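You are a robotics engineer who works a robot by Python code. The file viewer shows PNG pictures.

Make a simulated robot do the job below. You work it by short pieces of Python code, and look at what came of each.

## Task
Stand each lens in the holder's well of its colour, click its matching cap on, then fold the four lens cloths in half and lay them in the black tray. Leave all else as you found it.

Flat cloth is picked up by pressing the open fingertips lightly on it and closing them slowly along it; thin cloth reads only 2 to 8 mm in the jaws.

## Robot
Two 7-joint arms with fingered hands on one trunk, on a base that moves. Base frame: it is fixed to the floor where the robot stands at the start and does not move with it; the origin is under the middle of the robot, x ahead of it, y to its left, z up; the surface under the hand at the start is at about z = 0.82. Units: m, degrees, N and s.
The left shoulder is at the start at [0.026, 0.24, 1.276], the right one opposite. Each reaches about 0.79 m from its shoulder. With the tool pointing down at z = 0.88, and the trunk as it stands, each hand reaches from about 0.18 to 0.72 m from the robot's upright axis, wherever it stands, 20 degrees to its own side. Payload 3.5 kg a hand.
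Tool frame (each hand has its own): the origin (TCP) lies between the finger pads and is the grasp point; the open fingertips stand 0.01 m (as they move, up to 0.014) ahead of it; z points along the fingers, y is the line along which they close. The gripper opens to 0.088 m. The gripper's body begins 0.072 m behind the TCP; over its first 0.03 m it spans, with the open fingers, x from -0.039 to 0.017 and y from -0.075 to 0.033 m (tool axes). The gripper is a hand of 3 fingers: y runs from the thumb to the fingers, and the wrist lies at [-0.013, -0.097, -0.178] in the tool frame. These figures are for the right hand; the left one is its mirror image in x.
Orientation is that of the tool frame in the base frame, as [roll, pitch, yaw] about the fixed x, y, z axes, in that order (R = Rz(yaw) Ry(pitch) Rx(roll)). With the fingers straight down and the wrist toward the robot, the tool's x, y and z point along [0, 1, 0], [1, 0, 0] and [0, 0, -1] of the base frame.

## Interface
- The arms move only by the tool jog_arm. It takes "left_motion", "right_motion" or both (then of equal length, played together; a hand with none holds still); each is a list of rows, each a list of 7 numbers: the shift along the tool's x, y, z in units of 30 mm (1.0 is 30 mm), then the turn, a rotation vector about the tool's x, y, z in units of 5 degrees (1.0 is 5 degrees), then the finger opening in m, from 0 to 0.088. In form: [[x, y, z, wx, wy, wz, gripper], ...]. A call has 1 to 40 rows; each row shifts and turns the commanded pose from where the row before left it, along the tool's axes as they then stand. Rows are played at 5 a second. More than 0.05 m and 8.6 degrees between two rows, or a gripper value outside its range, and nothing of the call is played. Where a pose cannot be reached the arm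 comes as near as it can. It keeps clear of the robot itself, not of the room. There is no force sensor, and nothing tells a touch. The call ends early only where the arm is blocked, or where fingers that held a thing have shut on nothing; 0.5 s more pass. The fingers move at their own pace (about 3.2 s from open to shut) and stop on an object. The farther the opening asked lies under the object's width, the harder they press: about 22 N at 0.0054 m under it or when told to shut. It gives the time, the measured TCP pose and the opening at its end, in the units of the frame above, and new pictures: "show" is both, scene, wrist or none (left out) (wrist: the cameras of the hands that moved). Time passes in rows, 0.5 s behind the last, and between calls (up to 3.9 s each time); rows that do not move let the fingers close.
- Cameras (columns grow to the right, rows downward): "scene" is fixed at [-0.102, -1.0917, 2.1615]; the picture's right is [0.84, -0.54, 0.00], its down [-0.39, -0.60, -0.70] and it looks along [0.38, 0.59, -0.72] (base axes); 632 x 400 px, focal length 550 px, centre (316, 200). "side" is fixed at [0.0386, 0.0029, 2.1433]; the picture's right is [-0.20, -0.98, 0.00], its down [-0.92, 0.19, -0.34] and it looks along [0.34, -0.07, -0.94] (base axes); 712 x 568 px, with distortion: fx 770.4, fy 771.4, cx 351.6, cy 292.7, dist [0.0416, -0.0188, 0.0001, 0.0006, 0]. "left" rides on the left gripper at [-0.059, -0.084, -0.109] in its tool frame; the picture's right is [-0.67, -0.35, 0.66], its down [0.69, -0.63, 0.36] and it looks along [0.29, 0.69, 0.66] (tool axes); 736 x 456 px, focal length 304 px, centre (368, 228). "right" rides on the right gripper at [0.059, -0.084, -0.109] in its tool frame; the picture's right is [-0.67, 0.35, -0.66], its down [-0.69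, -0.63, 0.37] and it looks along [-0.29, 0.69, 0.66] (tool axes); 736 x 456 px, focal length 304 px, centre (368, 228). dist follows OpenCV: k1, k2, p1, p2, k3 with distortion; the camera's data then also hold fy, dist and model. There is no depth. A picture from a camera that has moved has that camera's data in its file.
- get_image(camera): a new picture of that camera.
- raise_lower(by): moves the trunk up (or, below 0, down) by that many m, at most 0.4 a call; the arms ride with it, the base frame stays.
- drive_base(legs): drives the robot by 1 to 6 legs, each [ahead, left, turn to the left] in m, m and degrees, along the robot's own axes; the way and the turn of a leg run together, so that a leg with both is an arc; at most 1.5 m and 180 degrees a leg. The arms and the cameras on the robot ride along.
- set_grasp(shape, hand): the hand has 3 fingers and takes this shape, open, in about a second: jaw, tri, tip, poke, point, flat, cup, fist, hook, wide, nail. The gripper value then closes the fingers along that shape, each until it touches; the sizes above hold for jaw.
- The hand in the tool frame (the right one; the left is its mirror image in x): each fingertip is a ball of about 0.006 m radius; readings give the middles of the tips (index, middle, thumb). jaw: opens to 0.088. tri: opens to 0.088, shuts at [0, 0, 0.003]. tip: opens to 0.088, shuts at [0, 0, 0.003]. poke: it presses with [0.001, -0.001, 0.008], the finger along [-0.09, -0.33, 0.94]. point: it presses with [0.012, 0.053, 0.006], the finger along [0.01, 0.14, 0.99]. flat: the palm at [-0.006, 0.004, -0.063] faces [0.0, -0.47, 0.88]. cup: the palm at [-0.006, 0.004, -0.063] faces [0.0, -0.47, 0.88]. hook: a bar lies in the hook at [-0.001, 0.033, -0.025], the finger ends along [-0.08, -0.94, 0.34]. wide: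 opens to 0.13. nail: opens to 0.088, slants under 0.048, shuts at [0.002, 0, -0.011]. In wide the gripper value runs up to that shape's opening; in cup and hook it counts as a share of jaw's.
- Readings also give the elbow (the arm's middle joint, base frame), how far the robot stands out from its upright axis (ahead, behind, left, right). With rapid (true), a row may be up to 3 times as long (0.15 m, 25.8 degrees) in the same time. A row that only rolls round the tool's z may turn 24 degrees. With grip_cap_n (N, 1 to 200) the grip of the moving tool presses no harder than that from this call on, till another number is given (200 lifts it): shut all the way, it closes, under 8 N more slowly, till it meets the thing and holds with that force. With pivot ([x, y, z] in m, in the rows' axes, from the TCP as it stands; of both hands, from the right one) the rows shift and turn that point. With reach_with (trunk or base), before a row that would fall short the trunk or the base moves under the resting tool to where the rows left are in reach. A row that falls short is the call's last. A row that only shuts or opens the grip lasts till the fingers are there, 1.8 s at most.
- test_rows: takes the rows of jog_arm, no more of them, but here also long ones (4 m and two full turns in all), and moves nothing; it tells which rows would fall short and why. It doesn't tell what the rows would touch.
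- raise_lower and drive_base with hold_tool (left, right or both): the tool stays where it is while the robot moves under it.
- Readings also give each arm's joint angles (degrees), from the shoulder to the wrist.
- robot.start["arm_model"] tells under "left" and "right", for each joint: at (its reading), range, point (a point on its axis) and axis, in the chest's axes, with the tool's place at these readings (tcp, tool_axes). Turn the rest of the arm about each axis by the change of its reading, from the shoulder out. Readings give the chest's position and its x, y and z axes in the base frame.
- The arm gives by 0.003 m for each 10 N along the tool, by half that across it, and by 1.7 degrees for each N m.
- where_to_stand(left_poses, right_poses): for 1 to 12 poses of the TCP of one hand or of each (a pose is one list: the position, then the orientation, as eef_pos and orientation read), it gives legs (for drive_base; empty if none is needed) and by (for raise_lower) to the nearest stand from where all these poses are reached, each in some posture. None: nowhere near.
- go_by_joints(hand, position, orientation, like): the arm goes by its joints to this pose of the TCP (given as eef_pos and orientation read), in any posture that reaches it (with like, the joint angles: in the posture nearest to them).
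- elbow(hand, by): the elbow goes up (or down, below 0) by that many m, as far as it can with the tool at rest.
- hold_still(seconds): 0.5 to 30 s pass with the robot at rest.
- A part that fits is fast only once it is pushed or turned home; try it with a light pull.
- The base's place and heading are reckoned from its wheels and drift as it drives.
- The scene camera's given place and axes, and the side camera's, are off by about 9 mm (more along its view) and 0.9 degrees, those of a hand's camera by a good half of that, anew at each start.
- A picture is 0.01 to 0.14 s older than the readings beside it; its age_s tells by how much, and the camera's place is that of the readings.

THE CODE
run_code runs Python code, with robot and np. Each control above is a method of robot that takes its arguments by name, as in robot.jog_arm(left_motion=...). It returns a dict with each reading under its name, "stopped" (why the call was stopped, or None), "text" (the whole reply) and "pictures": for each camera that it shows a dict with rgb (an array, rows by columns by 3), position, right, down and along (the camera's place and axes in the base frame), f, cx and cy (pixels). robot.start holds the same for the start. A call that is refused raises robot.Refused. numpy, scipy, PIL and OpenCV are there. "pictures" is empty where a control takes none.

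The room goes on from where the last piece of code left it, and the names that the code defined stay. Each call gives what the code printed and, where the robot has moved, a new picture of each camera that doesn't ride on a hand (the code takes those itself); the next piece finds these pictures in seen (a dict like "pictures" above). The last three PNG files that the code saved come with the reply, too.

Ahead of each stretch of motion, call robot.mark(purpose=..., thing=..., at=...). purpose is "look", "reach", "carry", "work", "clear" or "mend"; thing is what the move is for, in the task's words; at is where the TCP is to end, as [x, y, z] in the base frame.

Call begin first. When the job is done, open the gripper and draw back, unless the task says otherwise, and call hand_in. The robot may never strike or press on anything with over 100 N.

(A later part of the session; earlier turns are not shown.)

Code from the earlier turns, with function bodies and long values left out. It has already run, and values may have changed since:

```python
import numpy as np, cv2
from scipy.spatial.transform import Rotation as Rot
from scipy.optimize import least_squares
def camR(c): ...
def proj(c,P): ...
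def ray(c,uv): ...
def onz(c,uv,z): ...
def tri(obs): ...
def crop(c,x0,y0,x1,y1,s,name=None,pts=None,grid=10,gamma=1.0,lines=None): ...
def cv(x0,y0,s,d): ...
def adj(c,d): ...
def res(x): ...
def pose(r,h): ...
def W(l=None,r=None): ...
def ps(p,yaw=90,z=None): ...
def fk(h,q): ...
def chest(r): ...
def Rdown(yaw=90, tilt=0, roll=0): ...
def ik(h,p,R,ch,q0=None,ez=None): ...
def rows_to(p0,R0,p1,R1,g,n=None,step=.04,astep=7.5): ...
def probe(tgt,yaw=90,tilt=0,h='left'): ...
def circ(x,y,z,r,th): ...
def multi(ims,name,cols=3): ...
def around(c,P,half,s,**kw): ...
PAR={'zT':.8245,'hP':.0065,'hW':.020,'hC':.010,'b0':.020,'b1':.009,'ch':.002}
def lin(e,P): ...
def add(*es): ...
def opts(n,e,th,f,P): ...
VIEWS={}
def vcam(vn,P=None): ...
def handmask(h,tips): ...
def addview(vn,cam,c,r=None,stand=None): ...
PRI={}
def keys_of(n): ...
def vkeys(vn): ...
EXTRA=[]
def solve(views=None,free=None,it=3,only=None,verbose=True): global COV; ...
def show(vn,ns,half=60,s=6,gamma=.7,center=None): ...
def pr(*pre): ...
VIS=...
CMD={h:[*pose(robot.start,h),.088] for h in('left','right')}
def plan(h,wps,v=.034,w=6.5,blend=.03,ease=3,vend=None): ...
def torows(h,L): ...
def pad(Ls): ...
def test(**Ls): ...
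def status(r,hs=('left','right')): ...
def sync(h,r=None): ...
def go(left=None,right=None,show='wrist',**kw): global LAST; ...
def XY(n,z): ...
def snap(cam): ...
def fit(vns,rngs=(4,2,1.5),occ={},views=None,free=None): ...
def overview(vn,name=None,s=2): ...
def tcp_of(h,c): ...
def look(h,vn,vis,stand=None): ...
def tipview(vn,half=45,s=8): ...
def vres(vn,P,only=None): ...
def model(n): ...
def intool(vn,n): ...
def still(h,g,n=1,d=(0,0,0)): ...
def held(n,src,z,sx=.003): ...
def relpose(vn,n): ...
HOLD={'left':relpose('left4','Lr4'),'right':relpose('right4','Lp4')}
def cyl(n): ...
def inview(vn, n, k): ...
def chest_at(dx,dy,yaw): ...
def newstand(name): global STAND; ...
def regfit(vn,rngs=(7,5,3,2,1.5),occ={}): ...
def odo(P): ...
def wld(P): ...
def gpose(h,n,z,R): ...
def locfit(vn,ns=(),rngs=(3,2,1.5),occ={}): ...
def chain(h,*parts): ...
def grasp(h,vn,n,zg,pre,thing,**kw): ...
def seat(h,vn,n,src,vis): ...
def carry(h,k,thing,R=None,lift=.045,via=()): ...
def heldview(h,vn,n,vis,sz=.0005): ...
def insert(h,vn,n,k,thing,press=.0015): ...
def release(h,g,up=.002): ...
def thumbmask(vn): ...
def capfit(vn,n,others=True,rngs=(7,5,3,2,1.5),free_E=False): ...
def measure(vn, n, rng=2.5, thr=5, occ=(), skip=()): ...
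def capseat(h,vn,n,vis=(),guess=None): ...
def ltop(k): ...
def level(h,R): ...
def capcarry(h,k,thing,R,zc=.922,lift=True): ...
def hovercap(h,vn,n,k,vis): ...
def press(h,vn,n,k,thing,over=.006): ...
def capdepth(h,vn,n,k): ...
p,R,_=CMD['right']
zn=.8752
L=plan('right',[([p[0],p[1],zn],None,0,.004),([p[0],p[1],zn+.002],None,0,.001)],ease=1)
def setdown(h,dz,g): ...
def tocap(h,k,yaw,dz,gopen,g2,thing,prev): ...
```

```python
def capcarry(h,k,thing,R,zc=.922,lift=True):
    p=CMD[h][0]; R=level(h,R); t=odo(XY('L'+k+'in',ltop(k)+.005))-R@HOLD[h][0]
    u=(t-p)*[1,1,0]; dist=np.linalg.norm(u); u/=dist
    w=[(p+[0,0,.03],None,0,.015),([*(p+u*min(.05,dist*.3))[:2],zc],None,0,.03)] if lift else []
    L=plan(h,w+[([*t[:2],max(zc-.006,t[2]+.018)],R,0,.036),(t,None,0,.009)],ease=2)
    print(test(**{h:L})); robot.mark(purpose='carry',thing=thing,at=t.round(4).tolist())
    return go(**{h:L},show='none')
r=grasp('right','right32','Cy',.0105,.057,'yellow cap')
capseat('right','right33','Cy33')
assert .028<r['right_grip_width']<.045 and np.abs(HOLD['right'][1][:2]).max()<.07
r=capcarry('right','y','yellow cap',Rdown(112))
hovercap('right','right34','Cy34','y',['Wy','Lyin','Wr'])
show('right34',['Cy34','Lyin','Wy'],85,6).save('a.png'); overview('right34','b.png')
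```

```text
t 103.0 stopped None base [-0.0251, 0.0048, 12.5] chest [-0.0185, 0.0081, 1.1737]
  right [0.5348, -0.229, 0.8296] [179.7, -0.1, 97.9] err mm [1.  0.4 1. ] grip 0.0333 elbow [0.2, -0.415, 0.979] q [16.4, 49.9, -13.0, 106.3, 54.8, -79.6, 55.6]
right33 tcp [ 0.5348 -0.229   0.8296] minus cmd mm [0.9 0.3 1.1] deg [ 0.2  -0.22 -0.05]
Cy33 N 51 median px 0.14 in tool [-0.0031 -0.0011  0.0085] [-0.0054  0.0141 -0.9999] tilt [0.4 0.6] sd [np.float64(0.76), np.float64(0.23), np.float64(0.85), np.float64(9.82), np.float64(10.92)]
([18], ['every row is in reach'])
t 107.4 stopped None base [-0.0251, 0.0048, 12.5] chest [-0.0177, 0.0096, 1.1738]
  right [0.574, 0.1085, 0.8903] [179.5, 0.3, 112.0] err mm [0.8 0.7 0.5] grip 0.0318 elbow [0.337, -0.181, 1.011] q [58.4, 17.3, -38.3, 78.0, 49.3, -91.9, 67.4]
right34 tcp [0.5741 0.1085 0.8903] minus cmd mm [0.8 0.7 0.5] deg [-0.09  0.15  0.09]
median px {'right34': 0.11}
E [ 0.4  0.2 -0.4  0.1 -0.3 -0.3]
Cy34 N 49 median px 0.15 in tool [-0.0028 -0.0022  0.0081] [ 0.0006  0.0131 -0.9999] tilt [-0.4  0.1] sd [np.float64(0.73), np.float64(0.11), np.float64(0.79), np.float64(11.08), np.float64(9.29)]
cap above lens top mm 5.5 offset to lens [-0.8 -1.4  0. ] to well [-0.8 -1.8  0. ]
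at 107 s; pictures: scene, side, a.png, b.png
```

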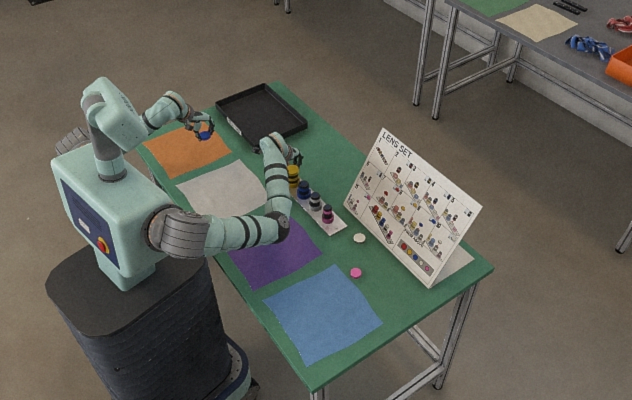

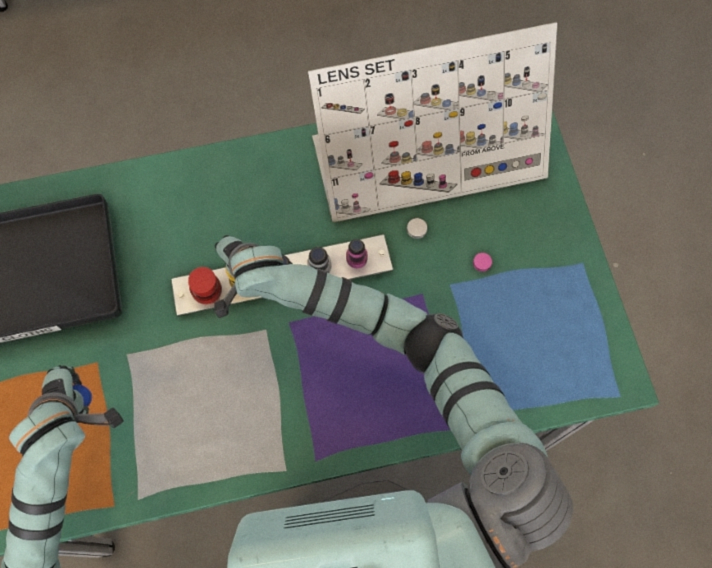

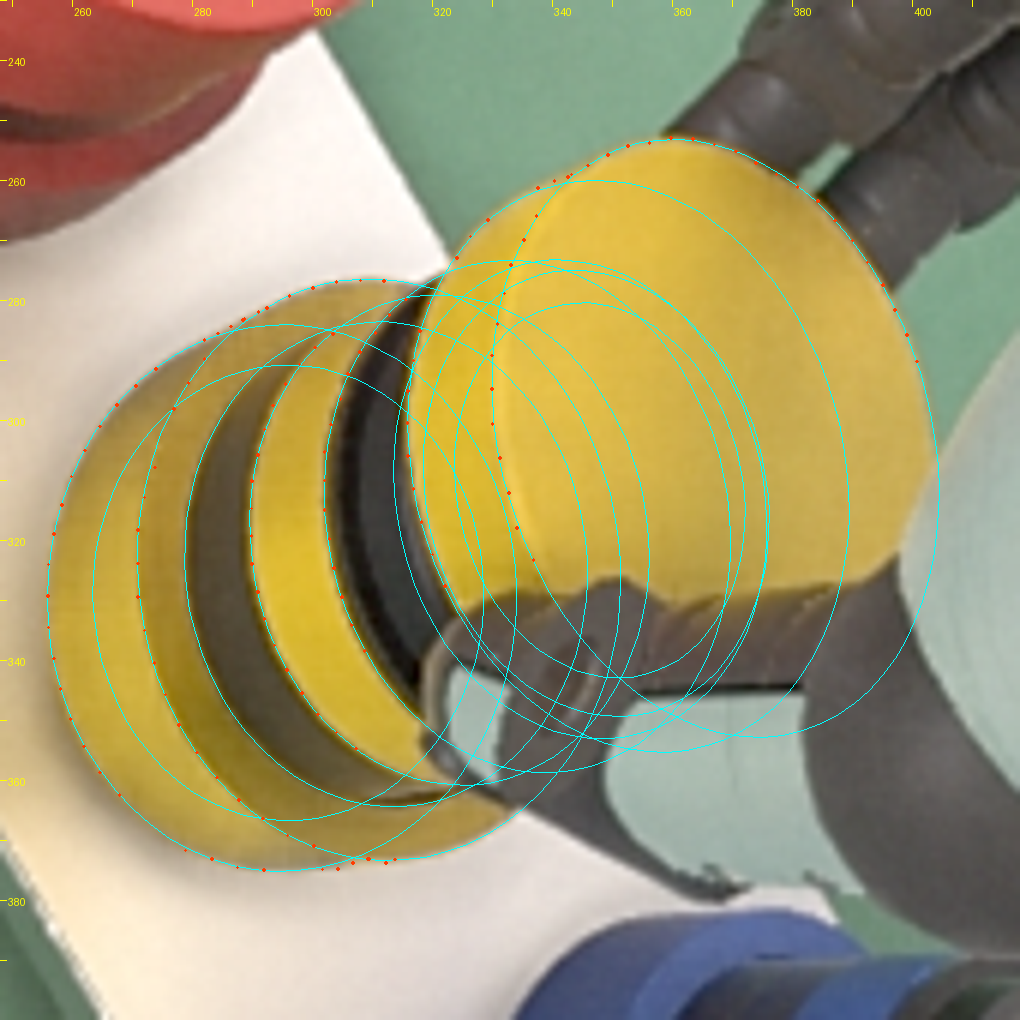

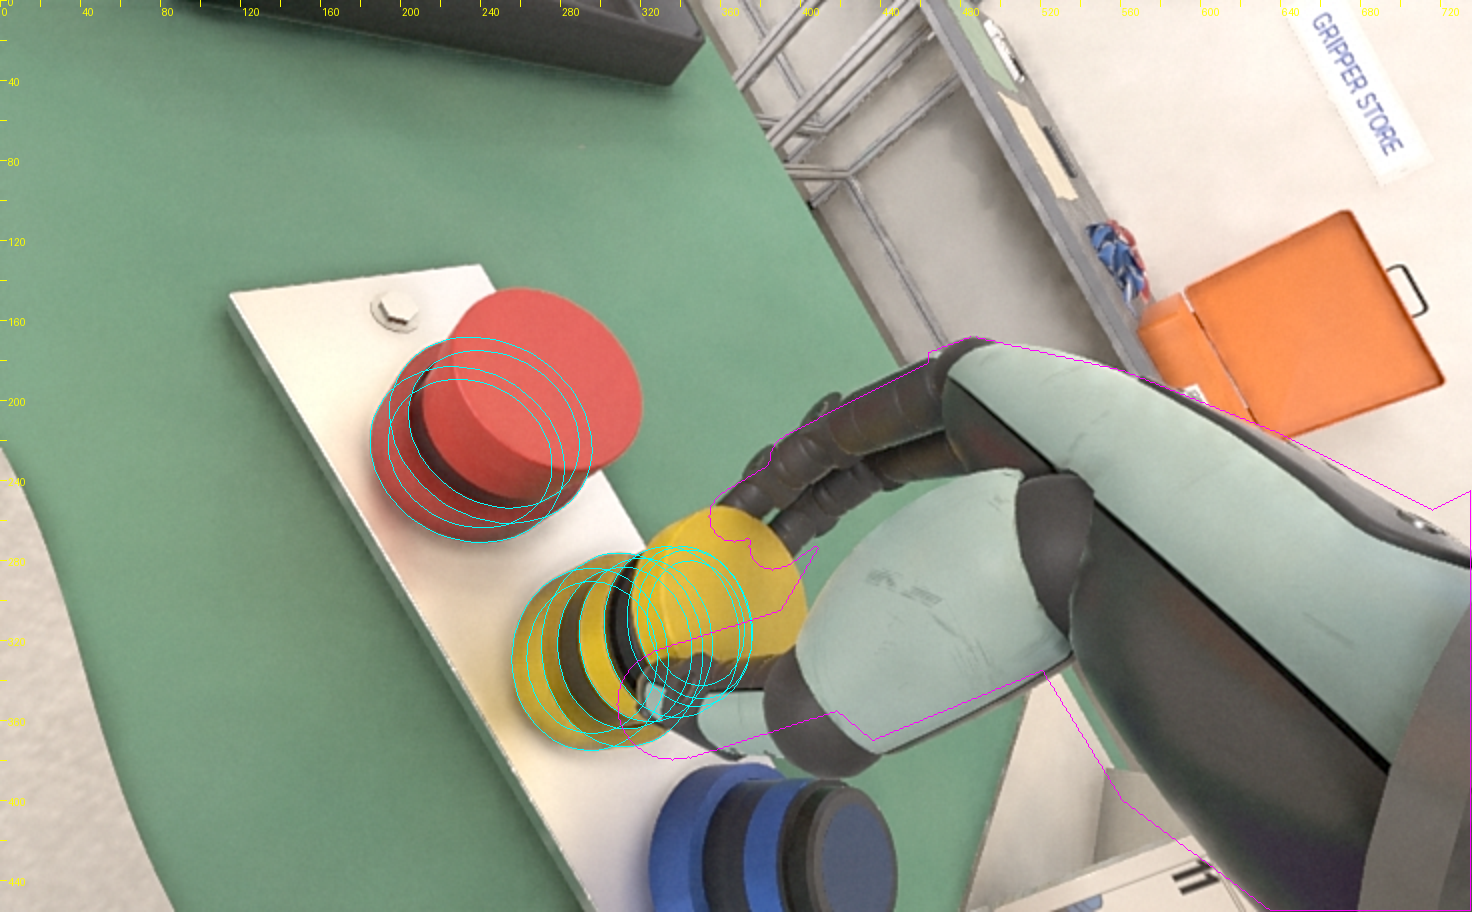

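```python
def presspull(h,vn,n,k,thing,over=.0075):
    p,R,_=CMD[h]; tgt=(2*XY('L'+k+'in',0)+XY('W'+k,0))/3+[0,0,ltop(k)-.0075]
    d=odo(tgt)-odo(XY(n,PAR['z'+n])); b=HOLD[h][0]
    R2=Rot.from_rotvec([-.6*PAR['a'+n],-.6*PAR['b'+n],0]).as_matrix()@R; p2=p+R@b-R2@b
    robot.mark(purpose='work',thing=thing,at=(p2+d).round(4).tolist())
    L=plan(h,[(p2+[d[0],d[1],-.002],R2,0,.002),(p2+d-[0,0,over],None,0,.003)],ease=1.5)
    r=go(**{h:L+L[-1:]},show='none'); capdepth(h,vn+'p',n+'p',k)
    L=plan(h,[(p2+d+[0,0,.0025],None,0,.003)],ease=1)
    r=go(**{h:L},show='none'); capdepth(h,vn+'q',n+'q',k)
    x0=260 if h=='right' else 318
    multi([crop(VIEWS[v]['c'],x0,235,x0+160,385,5,gamma=.8) for v in(vn+'p',vn+'q')],'a.png',2)
presspull('right','right34','Cy34','y','yellow cap')
```

```text
t 109.4 stopped None base [-0.0251, 0.0048, 12.5] chest [-0.0209, 0.0091, 1.174]
  right [0.5727, 0.1078, 0.8788] [178.8, 0.0, 112.1] err mm [0.2 1.6 9.5] grip 0.0329 elbow [0.334, -0.183, 1.006] q [57.2, 17.3, -39.0, 77.2, 47.2, -88.5, 66.4]
right34p tcp [0.5728 0.1079 0.8788] minus cmd mm [0.3 1.7 9.5] deg [ 0.28 -0.35  0.16]
median px {'right34p': 0.12}
E [ 0.3 -0.4  0.   0.  -0.1  0. ]
Cy34p N 43 median px 0.27 in tool [-0.0058  0.0019  0.012 ] [ 0.1072 -0.1497 -0.9829] tilt [ -2.  -11.4] sd [np.float64(0.75), np.float64(0.15), np.float64(0.81), np.float64(17.44), np.float64(15.87)]
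cap depth on neck mm 4.3 lens above floor -0.72 cap z rel -5.02 off [ 0.6 -0.3  0. ] tilt [-3.  -9.8]
t 110.6 stopped None base [-0.0251, 0.0048, 12.5] chest [-0.0184, 0.0097, 1.1735]
  right [0.5733, 0.1071, 0.8809] [179.1, 0.0, 112.1] err mm [0.8 0.9 1.6] grip 0.0329 elbow [0.334, -0.184, 1.006] q [57.2, 17.4, -38.6, 77.9, 47.9, -89.8, 66.7]
right34q tcp [0.5736 0.1069 0.881 ] minus cmd mm [1.1 0.7 1.7] deg [ 0.16 -0.02  0.12]
median px {'right34q': 0.09}
E [ 0.1 -0.  -0.2  0.1 -0.1  0. ]
Cy34q N 46 median px 0.39 in tool [-0.0048  0.0006  0.0121] [ 0.0988 -0.1625 -0.9817] tilt [ -1.4 -11.6] sd [np.float64(0.71), np.float64(0.15), np.float64(0.76), np.float64(16.8), np.float64(14.27)]
cap depth on neck mm 4.52 lens above floor 0.06 cap z rel -4.46 off [ 0.5 -0.5  0. ] tilt [ -1.6 -10. ]
at 111 s; pictures: scene, side, a.png
```

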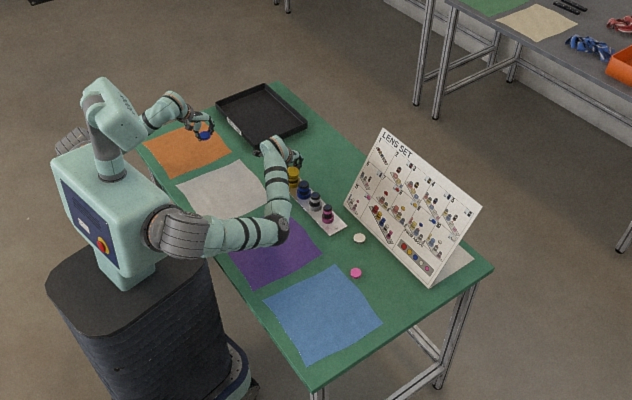

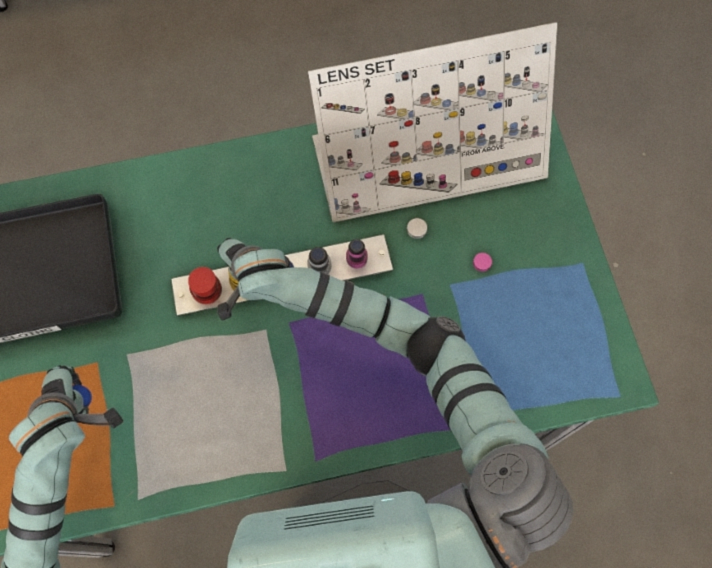

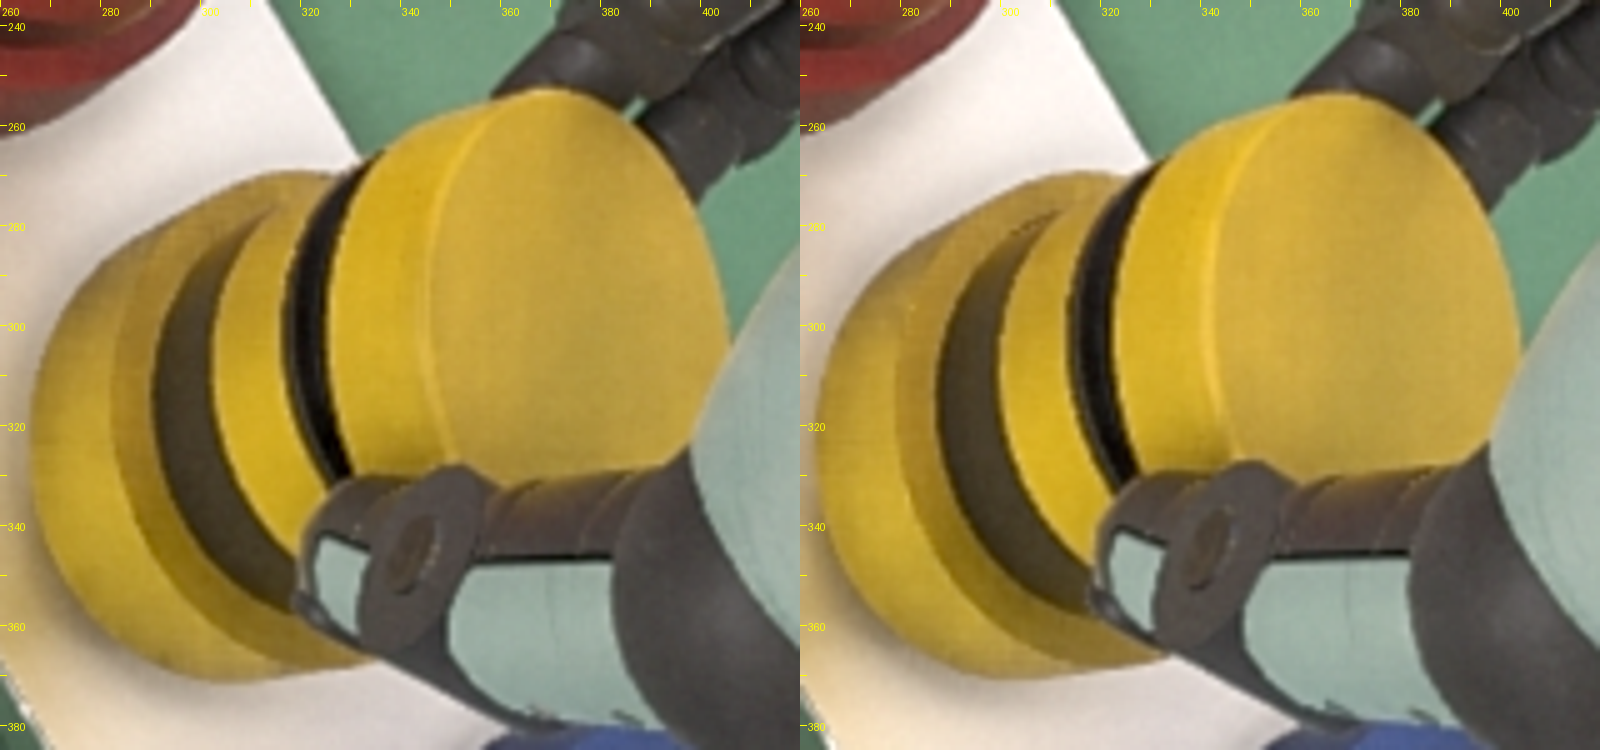

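```python
vn='right34q'; n='Cy34q'; v=VIEWS[vn]
top=np.array([(343,282),(342,300),(344,318),(348,263),(356,256),(368,253.5),(380,257),(392,269),(399,283),(403,298)],float)
bot=np.array([(338,264),(328,276),(323.5,290),(323,305),(325,319),(328,328)],float)
def handfit(vn,n,top,bot):
    c=vcam(vn); k=n[1]; th=np.linspace(0,2*np.pi,400)
    def f(x):
        P=dict(PAR); P.update({a+n:x[i] for i,a in enumerate('xyzab')}); e=model(n); out=[]
        for pts,ee in((top,e[0]),(bot,e[1])):
            U=proj(c,opts(n,ee,th,0,P)); out+=[np.linalg.norm(U-q,axis=1).min() for q in pts]
        return np.array(out)
    best=None
    for b in(.1,.2,.3):
        s=least_squares(f,[PAR['xW'+k],PAR['yW'+k],ltop(k)-.003,0,b],x_scale=[.001,.001,.001,.05,.05],diff_step=None)
        if best is None or s.cost<best.cost: best=s
    for i,a in enumerate('xyzab'): PAR[a+n]=best.x[i]
    return best.cost
print(handfit(vn,n,top,bot)); PRI['a'+n]=PRI['b'+n]=(0,1); PRI['z'+n]=(PAR['z'+n],.01)
HOLD['right']=capfit(vn,n,rngs=(2,1.5,1.5))
print('centre rel lens top',(XY(n,PAR['z'+n])-XY('Wy',ltop('y')))*1000, v['tips'])
show(vn,[n,'Wy'],75,7).save('a.png')
print(VIEWS['right34']['tips'],VIEWS['right28']['tips'])
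multi([crop(VIEWS[v_]['c'],270,245,400,375,6,gamma=.55) for v_ in('right28','right34')],'b.png',2)
```

```text
2.745383548687782
Cy34q N 46 median px 0.29 in tool [-0.001  -0.0069  0.0007] [-0.1415  0.0972 -0.9852] tilt [5.8 7.5] sd [np.float64(0.95), np.float64(0.13), np.float64(0.99), np.float64(11.73), np.float64(9.4)]
centre rel lens top [-5.1937 -0.1472  3.6689] [[0.0037, 0.0208, 0.003], [-0.0095, 0.0221, 0.0022], [0.0018, -0.0269, 0.0014]]
[[0.005, 0.0218, 0.0033], [-0.0097, 0.0231, 0.0028], [-0.0008, -0.0274, 0.003]] [[0.0052, 0.0237, 0.003], [-0.0094, 0.0248, 0.0026], [-0.0002, -0.0285, 0.0019]]
at 111 s; pictures: a.png, b.png
```

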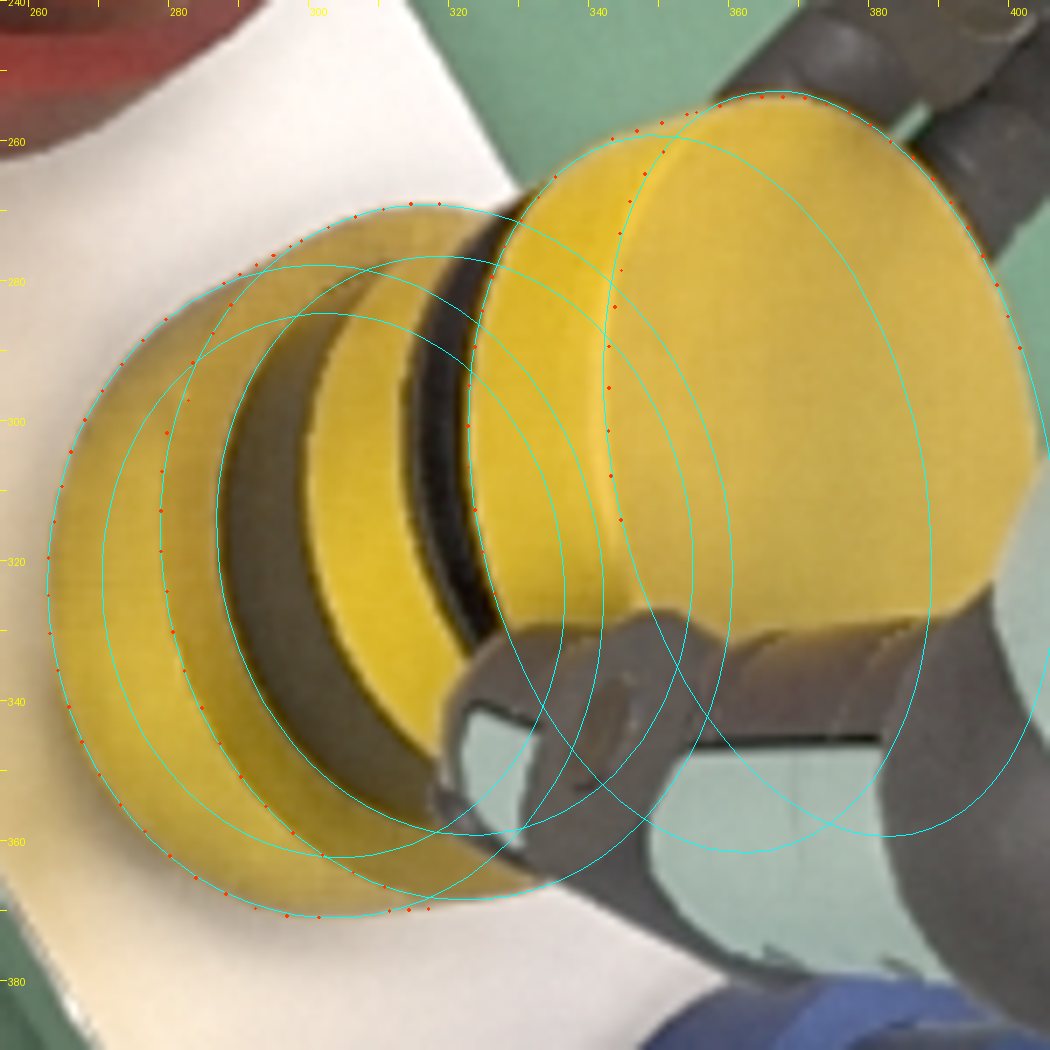

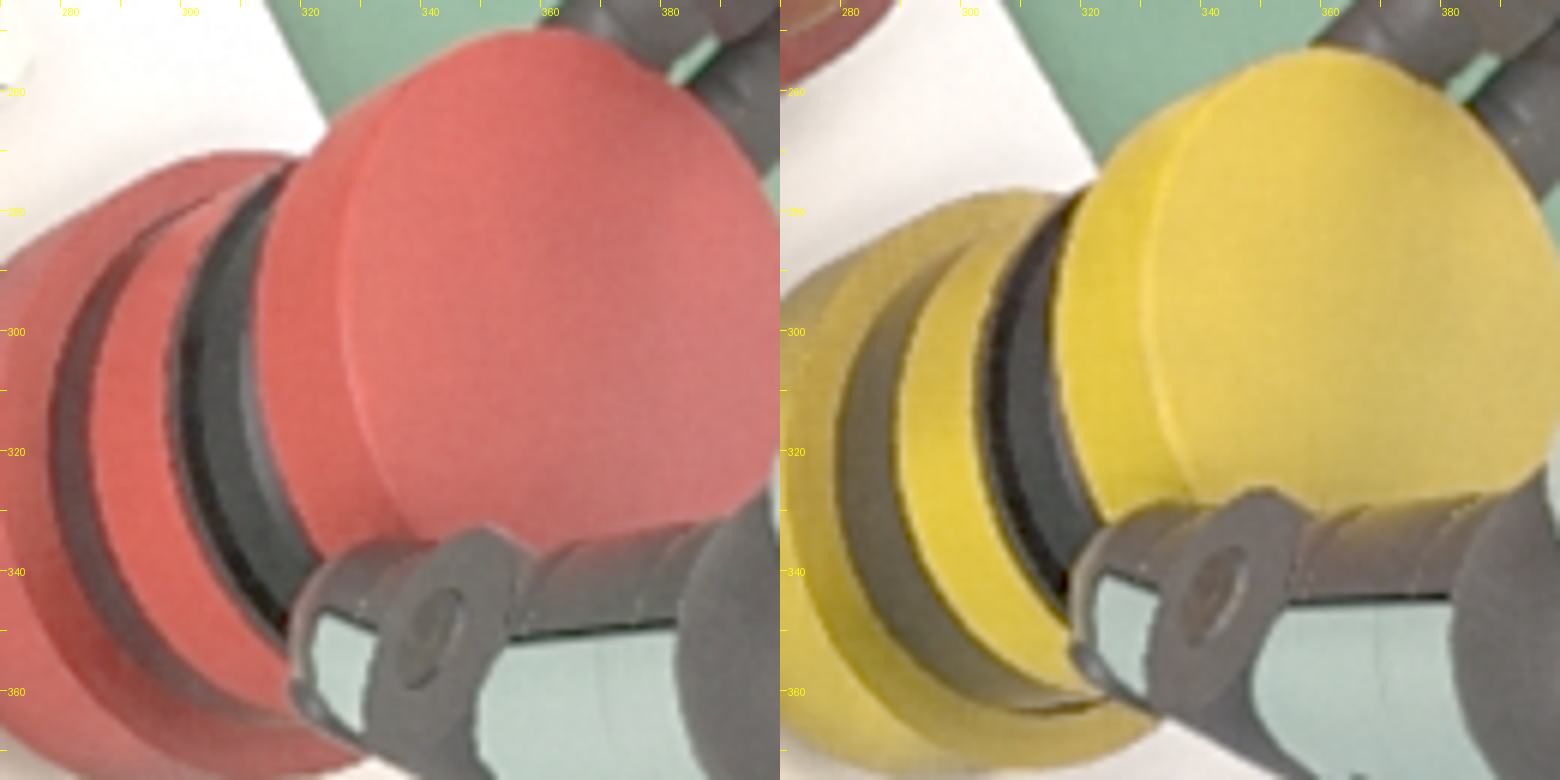

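```python
def biastest(vn,src,dy):
    v=VIEWS[vn]; n=src+'t'; held(n,XY(src,0),PAR['zT']); PRI['z'+n]=(PAR['zT'],.01); PRI['a'+n]=PRI['b'+n]=(0,.1)
    keep=v['mask']; M=np.zeros_like(keep); c=vcam(vn); u=proj(c,XY(src,PAR['zT']+.0105))[0]; M[int(u[1]+dy):]=1; v['mask']=M|(keep*0)
    for rng in(2,1.5,1.5):
        measure(vn,n,rng,thr=3.5); solve(views=[vn],free=[a+n for a in 'xyzab'],it=2,verbose=False,only=[n])
    v['mask']=keep; v['E'].pop(n)
    print(vn,src,dy,'free fit minus true mm',((XY(n,PAR['z'+n])-XY(src,PAR['zT']))*1000).round(2),np.degrees([PAR['a'+n],PAR['b'+n]]).round(1))
for vn_,s in(('right26','Cr'),('right32','Cy'),('left21','Cb')):
    for dy in(16,22,30): biastest(vn_,s,dy)
# tilt of the askew cap with its centre held between the fingertips
vn='right34q'; v=VIEWS[vn]; c=vcam(vn); th=np.linspace(0,2*np.pi,1500)
def f(x):
    P=dict(PAR); P.update({a+n:x[i] for i,a in enumerate('xyzab')}); e=model(n); out=[]
    for pts,ee in((top,e[0]),(bot,e[1])):
        U=proj(c,opts(n,ee,th,0,P)); out+=[np.linalg.norm(U-q,axis=1).min() for q in pts]
    mid=np.array(x[:3])+.005*np.array([x[4],-x[3],1]); t=v['R'].T@(odo(mid)-v['p'])
    return np.r_[out,(t[1]+.002)/.0005]
n='Cy34q'; s=least_squares(f,[PAR['xWy'],PAR['yWy'],ltop('y')-.003,0.05,.2],x_scale=[.001,.001,.001,.05,.05],diff_step=1e-4)
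print(s.cost,(s.x[:3]-XY('Wy',ltop('y')))*1000,np.degrees(s.x[3:]))
for i,a in enumerate('xyzab'): PAR[a+n]=s.x[i]
print(relpose(vn,n)); show(vn,[n],60,7).save('a.png')
around(snap('scene'),XY('Wy',.87),25,18,name='b.png') if False else crop(snap('scene'),275,150,325,200,18,'b.png',gamma=.8)
```

```text
right26 Cr 16 free fit minus true mm [ 0.08  0.03 -0.08] [ 0.4 -0.3]
right26 Cr 22 free fit minus true mm [-0.14  0.15  0.21] [ 0.5 -0.2]
right26 Cr 30 free fit minus true mm [-0.06  0.09  0.11] [ 0.4 -0.2]
right32 Cy 16 free fit minus true mm [-0.24  0.07  0.33] [-0.   0.2]
right32 Cy 22 free fit minus true mm [-0.17  0.04  0.25] [-0.1  0.2]
right32 Cy 30 free fit minus true mm [-0.2   0.05  0.29] [-0.1  0.2]
left21 Cb 16 free fit minus true mm [-0.74 -0.17  0.9 ] [-0.5  0.8]
left21 Cb 22 free fit minus true mm [-0.68 -0.19  0.81] [-0.8  0.6]
left21 Cb 30 free fit minus true mm [-0.64 -0.18  0.76] [-0.8  0.5]
2.8884575652836326 [-0.1349 -0.2476 -1.6202] [7.3317 4.4889]
(array([-0.003 , -0.0024,  0.0061]), array([-0.1462,  0.0397, -0.9885]))
at 111 s; pictures: a.png, b.png
```

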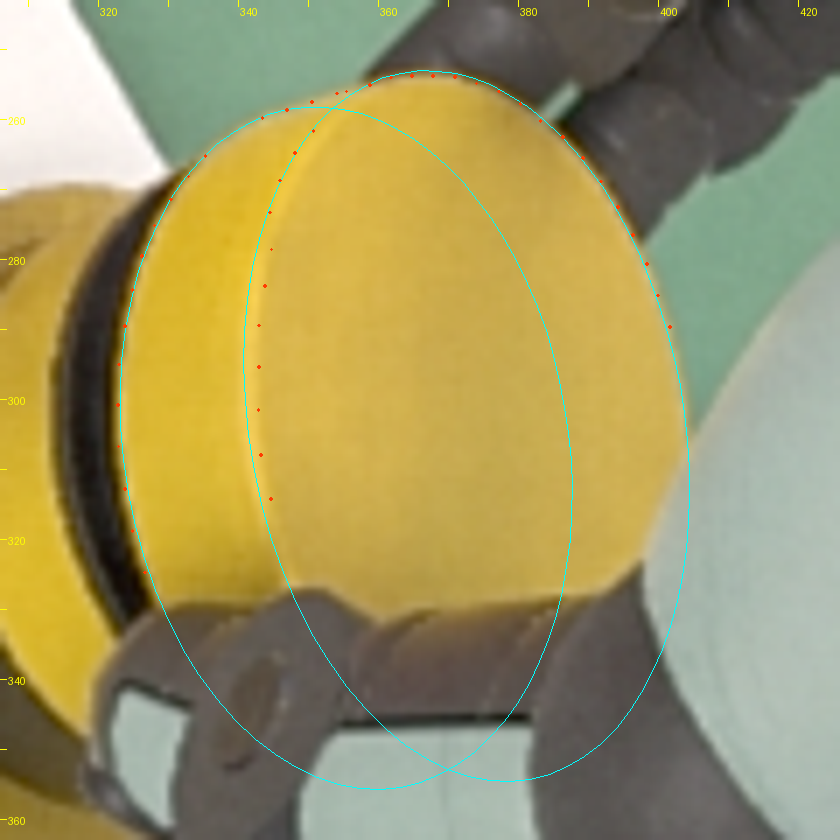

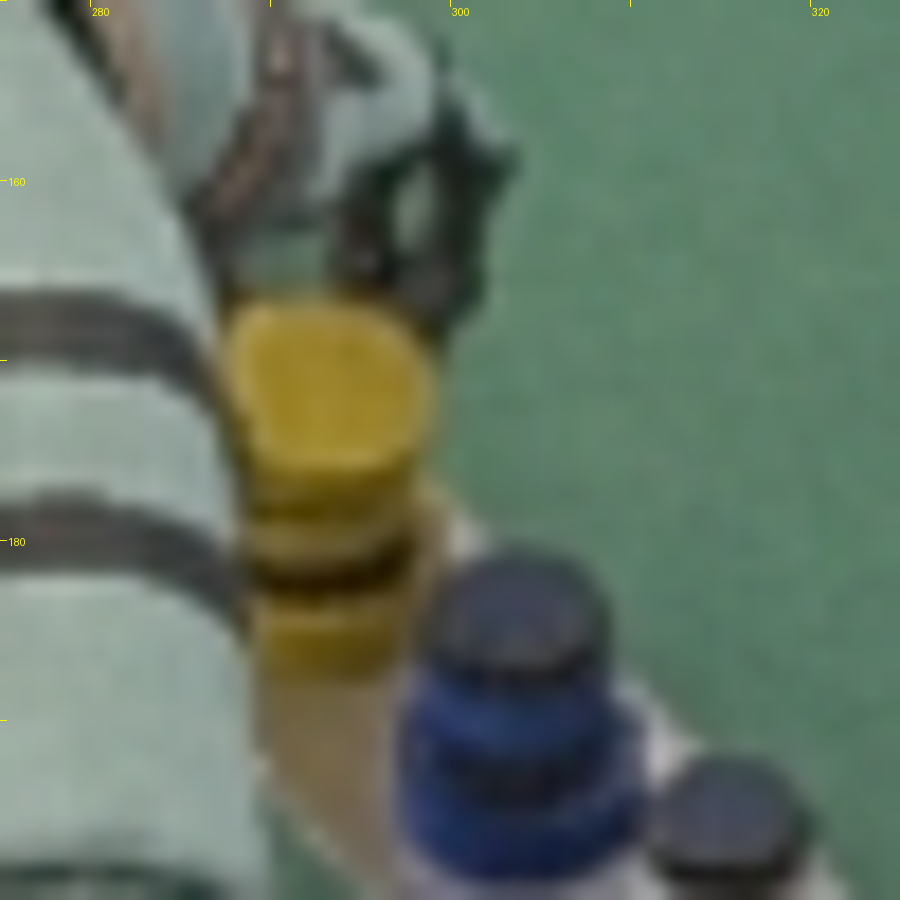

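```python
HOLD['right']=relpose('right34q','Cy34q'); b,ax_t=HOLD['right']
p,R,_=CMD['right']; ax=R@ax_t; u=-ax*[1,1,0]; u/=np.linalg.norm(u); rv=np.cross(ax,[0,0,1.]); print(u,np.degrees(rv))
c0=p+R@b; L=[(p+[0,0,.001],R,0),(p+[0,0,.001]+u*.001,R,0)]
for f_ in (.2,.4,.6,.8,1.):
    R2=Rot.from_rotvec(rv*f_).as_matrix()@R; L.append((c0+u*.001+[0,0,.001-.003*f_]-R2@b,R2,0))
pe=L[-1][0]; L+=[(pe-[0,0,.0015]-u*.0002,R2,0),(pe-[0,0,.003]-u*.0004,R2,0)]
robot.mark(purpose='mend',thing='yellow cap',at=L[-1][0].round(4).tolist())
r=go(right=L,show='none'); print(r['right_fingertips'])
m=capdepth('right','right35','Cy35','y')
multi([crop(VIEWS['right35']['c'],260,235,420,385,5,gamma=.8),show('right35',['Cy35',m],78,5)],'a.png',2)
```

```text
[-0.5316  0.847  -0.    ] [-7.1515 -4.4884  0.    ]
t 112.8 stopped None base [-0.0251, 0.0048, 12.5] chest [-0.0184, 0.0095, 1.1738]
  right [0.5718, 0.1083, 0.8774] [177.9, 8.3, 112.0] err mm [0.1 0.9 3.5] grip 0.0326 elbow [0.334, -0.17, 1.008] q [58.6, 15.3, -42.0, 76.8, 42.9, -94.2, 68.7]
[[0.0037, 0.0208, 0.003], [-0.0087, 0.0236, 0.0029], [0.0018, -0.0269, 0.0014]]
right35 tcp [0.5719 0.1082 0.8776] minus cmd mm [0.2 0.7 3.7] deg [0.07 0.22 0.08]
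median px {'right35': 0.14}
E [ 0.1 -0.  -0.2  0.1 -0.1  0. ]
Cy35 N 48 median px 0.13 in tool [-0.0042 -0.001   0.0073] [-0.1297  0.0221 -0.9913] tilt [-0.4 -1.1] sd [np.float64(0.99), np.float64(0.18), np.float64(0.86), np.float64(11.24), np.float64(9.07)]
cap depth on neck mm 6.17 lens above floor 1.05 cap z rel -5.12 off [-0.1 -0.3  0. ] tilt [-0.6 -0.9]
at 113 s; pictures: scene, side, a.png
```

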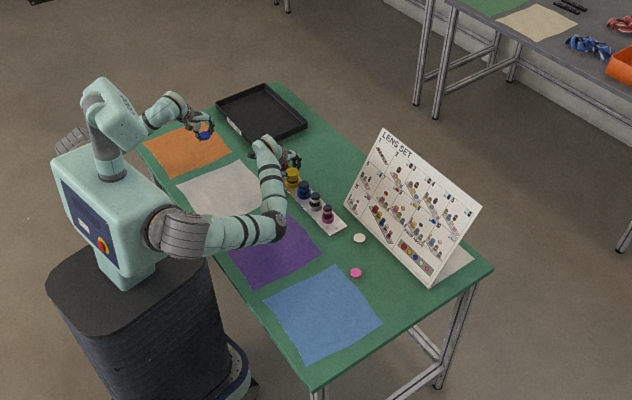

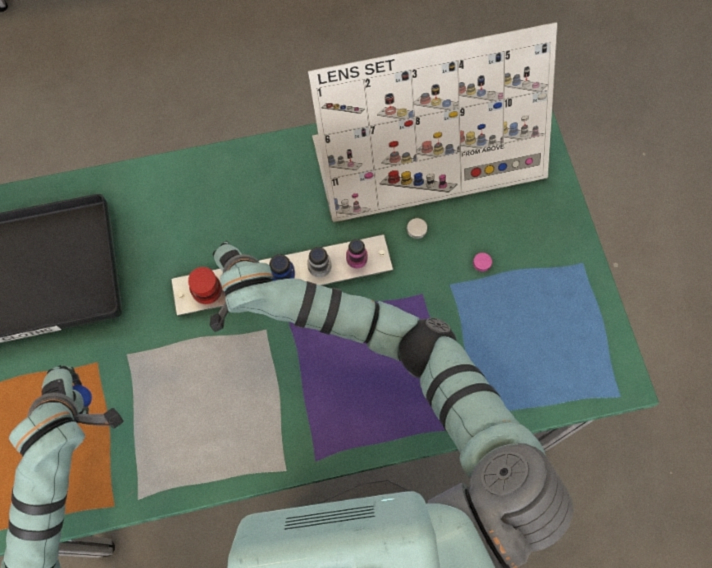

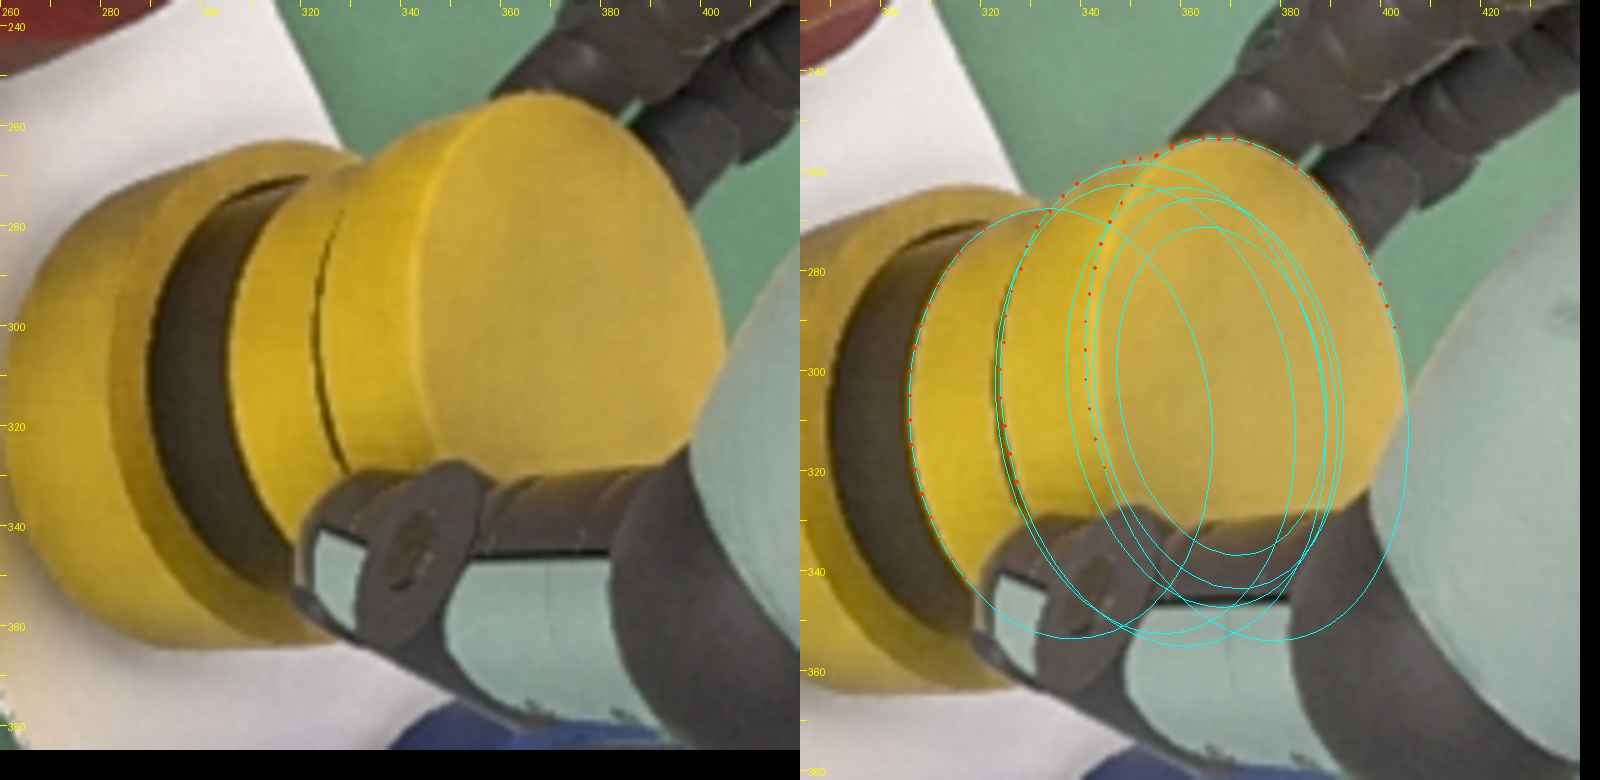

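```python
def homepull(h,vn,k,thing,more,lift=.003):
    p,R,_=CMD[h]
    robot.mark(purpose='work',thing=thing,at=(p-[0,0,more]).round(4).tolist())
    L=plan(h,[(p-[0,0,more],None,0,.003)],ease=1); r=go(**{h:L+L[-1:]},show='none'); capdepth(h,vn+'p','C'+k+vn+'p',k)
    zc=r[h+'_eef_pos'][2]
    L=plan(h,[([p[0],p[1],zc+.001+lift],None,0,.004)],ease=1)
    r=go(**{h:L},show='none'); capdepth(h,vn+'q','C'+k+vn+'q',k)
    x0=260 if h=='right' else 318
    multi([crop(VIEWS[v]['c'],x0,235,x0+160,385,5,gamma=.8) for v in(vn+'p',vn+'q')],'a.png',2)
HOLD['right']=relpose('right35','Cy35')
homepull('right','right36','y','yellow cap',.0055,.002)
```

```text
t 113.7 stopped None base [-0.0251, 0.0048, 12.5] chest [-0.02, 0.0092, 1.174]
  right [0.5716, 0.1083, 0.8753] [177.6, 8.3, 112.0] err mm [-0.1  0.9  6.9] grip 0.0326 elbow [0.333, -0.17, 1.007] q [58.4, 15.3, -42.3, 76.4, 42.3, -93.3, 68.5]
right36p tcp [0.5718 0.1083 0.8755] minus cmd mm [0.1 0.9 7.1] deg [ 0.16 -0.05  0.08]
median px {'right36p': 0.13}
E [ 0.  -0.1 -0.1  0.1 -0.  -0. ]
Cyright36p N 47 median px 0.24 in tool [-0.0039 -0.0031  0.0037] [-0.1223  0.0803 -0.9892] tilt [-1.9  1.6] sd [np.float64(1.11), np.float64(0.2), np.float64(0.95), np.float64(11.06), np.float64(9.52)]
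cap depth on neck mm 6.96 lens above floor 1.3 cap z rel -5.67 off [-0.3 -0.6  0. ] tilt [-1.2  0.6]
t 114.9 stopped None base [-0.0251, 0.0048, 12.5] chest [-0.0176, 0.0097, 1.1737]
  right [0.5726, 0.108, 0.8782] [177.9, 8.3, 112.0] err mm [ 0.9  0.6 -0.1] grip 0.0326 elbow [0.334, -0.17, 1.008] q [58.5, 15.3, -41.8, 77.0, 42.9, -94.5, 68.6]
right36q tcp [0.5728 0.1079 0.8783] minus cmd mm [1.1 0.5 0. ] deg [0.07 0.21 0.07]
median px {'right36q': 0.16}
E [ 0.1 -0.  -0.5  0.1 -0.1  0. ]
Cyright36q N 50 median px 0.19 in tool [-0.0032 -0.0027  0.0058] [-0.1279  0.0599 -0.99  ] tilt [-1.3  0.9] sd [np.float64(1.01), np.float64(0.19), np.float64(0.89), np.float64(10.26), np.float64(9.73)]
cap depth on neck mm 7.05 lens above floor 2.58 cap z rel -4.46 off [ 0.  -0.2  0. ] tilt [-1.   0.4]
at 115 s; pictures: scene, side, a.png
```

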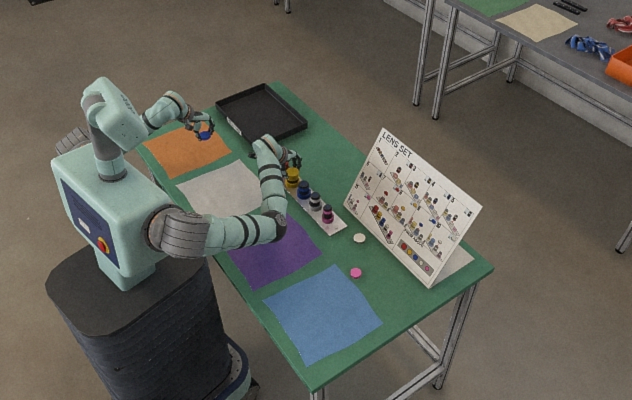

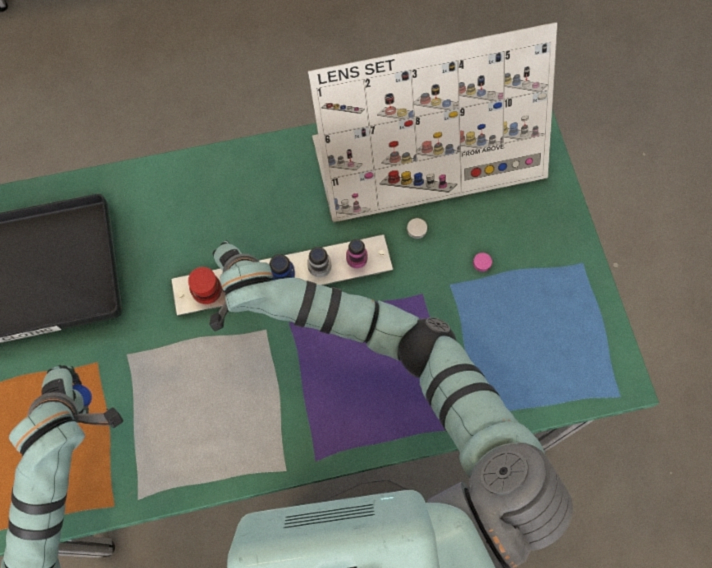

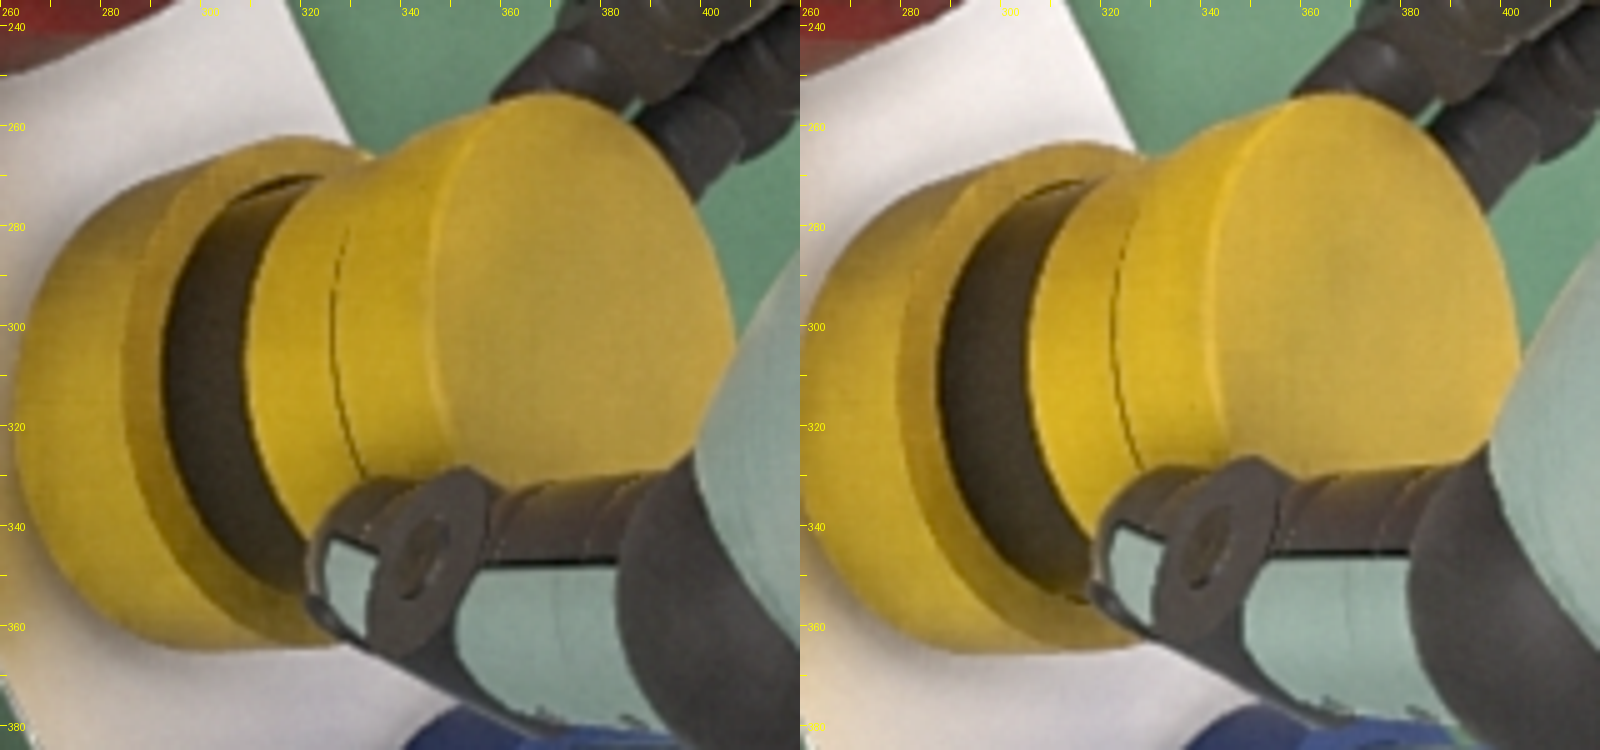

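```python
capseat('left','left37','Cb37',guess=relpose('left22','Cb22'))
p=CMD['right'][0]
Lr=chain('right',setdown('right',.003,.062),([([p[0],p[1],.92],None,.062,.018),([.57,-.14,.93],Rdown(116),.057,.036)],dict(ease=2)))
Rl=level('left',Rdown(70)); t=odo(XY('Lbin',ltop('b')+.005))-Rl@HOLD['left'][0]
Ll=still('left',0,5)+plan('left',[([*t[:2],.92],Rl,0,.034),(t,None,0,.009)],ease=2)
print(test(left=Ll,right=Lr))
robot.mark(purpose='carry',thing='blue cap',at=t.round(4).tolist())
r=go(left=Ll,right=Lr,show='none')
hovercap('left','left38','Cb38','b',['Wb','Lbin','Ww','Lwin','Wp','Lpin'])
look('right','right38',['Wb','Lbin','Ww','Lwin','Wy']); VIS['right38'].append('Cb38')
show('left38',['Cb38','Lbin','Wb'],85,6).save('a.png'); overview('right38','b.png')
```

```text
left37 tcp [0.3883 0.3797 0.9445] minus cmd mm [ 0.5  0.7 -0.1] deg [-0.01 -0.07 -0.04]
Cb37 N 48 median px 0.17 in tool [ 0.0024 -0.0018  0.0077] [ 0.0081  0.0377 -0.9993] tilt [-1.1  1.9] sd [np.float64(0.68), np.float64(0.55), np.float64(0.94), np.float64(9.64), np.float64(14.55)]
([22, 22], ['every row is in reach'])
t 121.5 stopped None base [-0.0251, 0.0048, 12.5] chest [-0.0166, 0.0071, 1.1734]
  left [0.5767, 0.0299, 0.8927] [178.3, -0.3, 70.0] err mm [ 1.  -1.5 -0.3] grip 0.0311 elbow [0.256, 0.254, 1.045] q [69.3, 4.8, -45.5, 60.4, 53.3, -74.5, 46.1]
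  right [0.571, -0.1401, 0.9302] [-180.0, 0.1, 116.0] err mm [ 1.  -0.1  0.2] grip 0.057 elbow [0.285, -0.377, 1.018] q [37.4, 49.6, -17.9, 103.6, 74.0, -92.0, 48.1]
left38 tcp [0.5766 0.0299 0.8926] minus cmd mm [ 0.9 -1.5 -0.4] deg [-0.14 -0.01  0.02]
median px {'left38': 0.16}
E [ 0.3  0.2 -0.1 -0.   0.  -0.6]
Cb38 N 48 median px 0.18 in tool [ 0.0029 -0.0014  0.0074] [ 0.0213  0.0344 -0.9992] tilt [-0.9  0.5] sd [np.float64(0.86), np.float64(0.13), np.float64(0.87), np.float64(12.61), np.float64(10.66)]
cap above lens top mm 4.7 offset to lens [-1.9  0.7  0. ] to well [-2.8  0.3  0. ]
right38 tcp [ 0.5712 -0.14    0.9302] minus cmd mm [1.2 0.  0.2] deg [-0.05 -0.02  0.03]
at 122 s; pictures: scene, side, a.png, b.png
```

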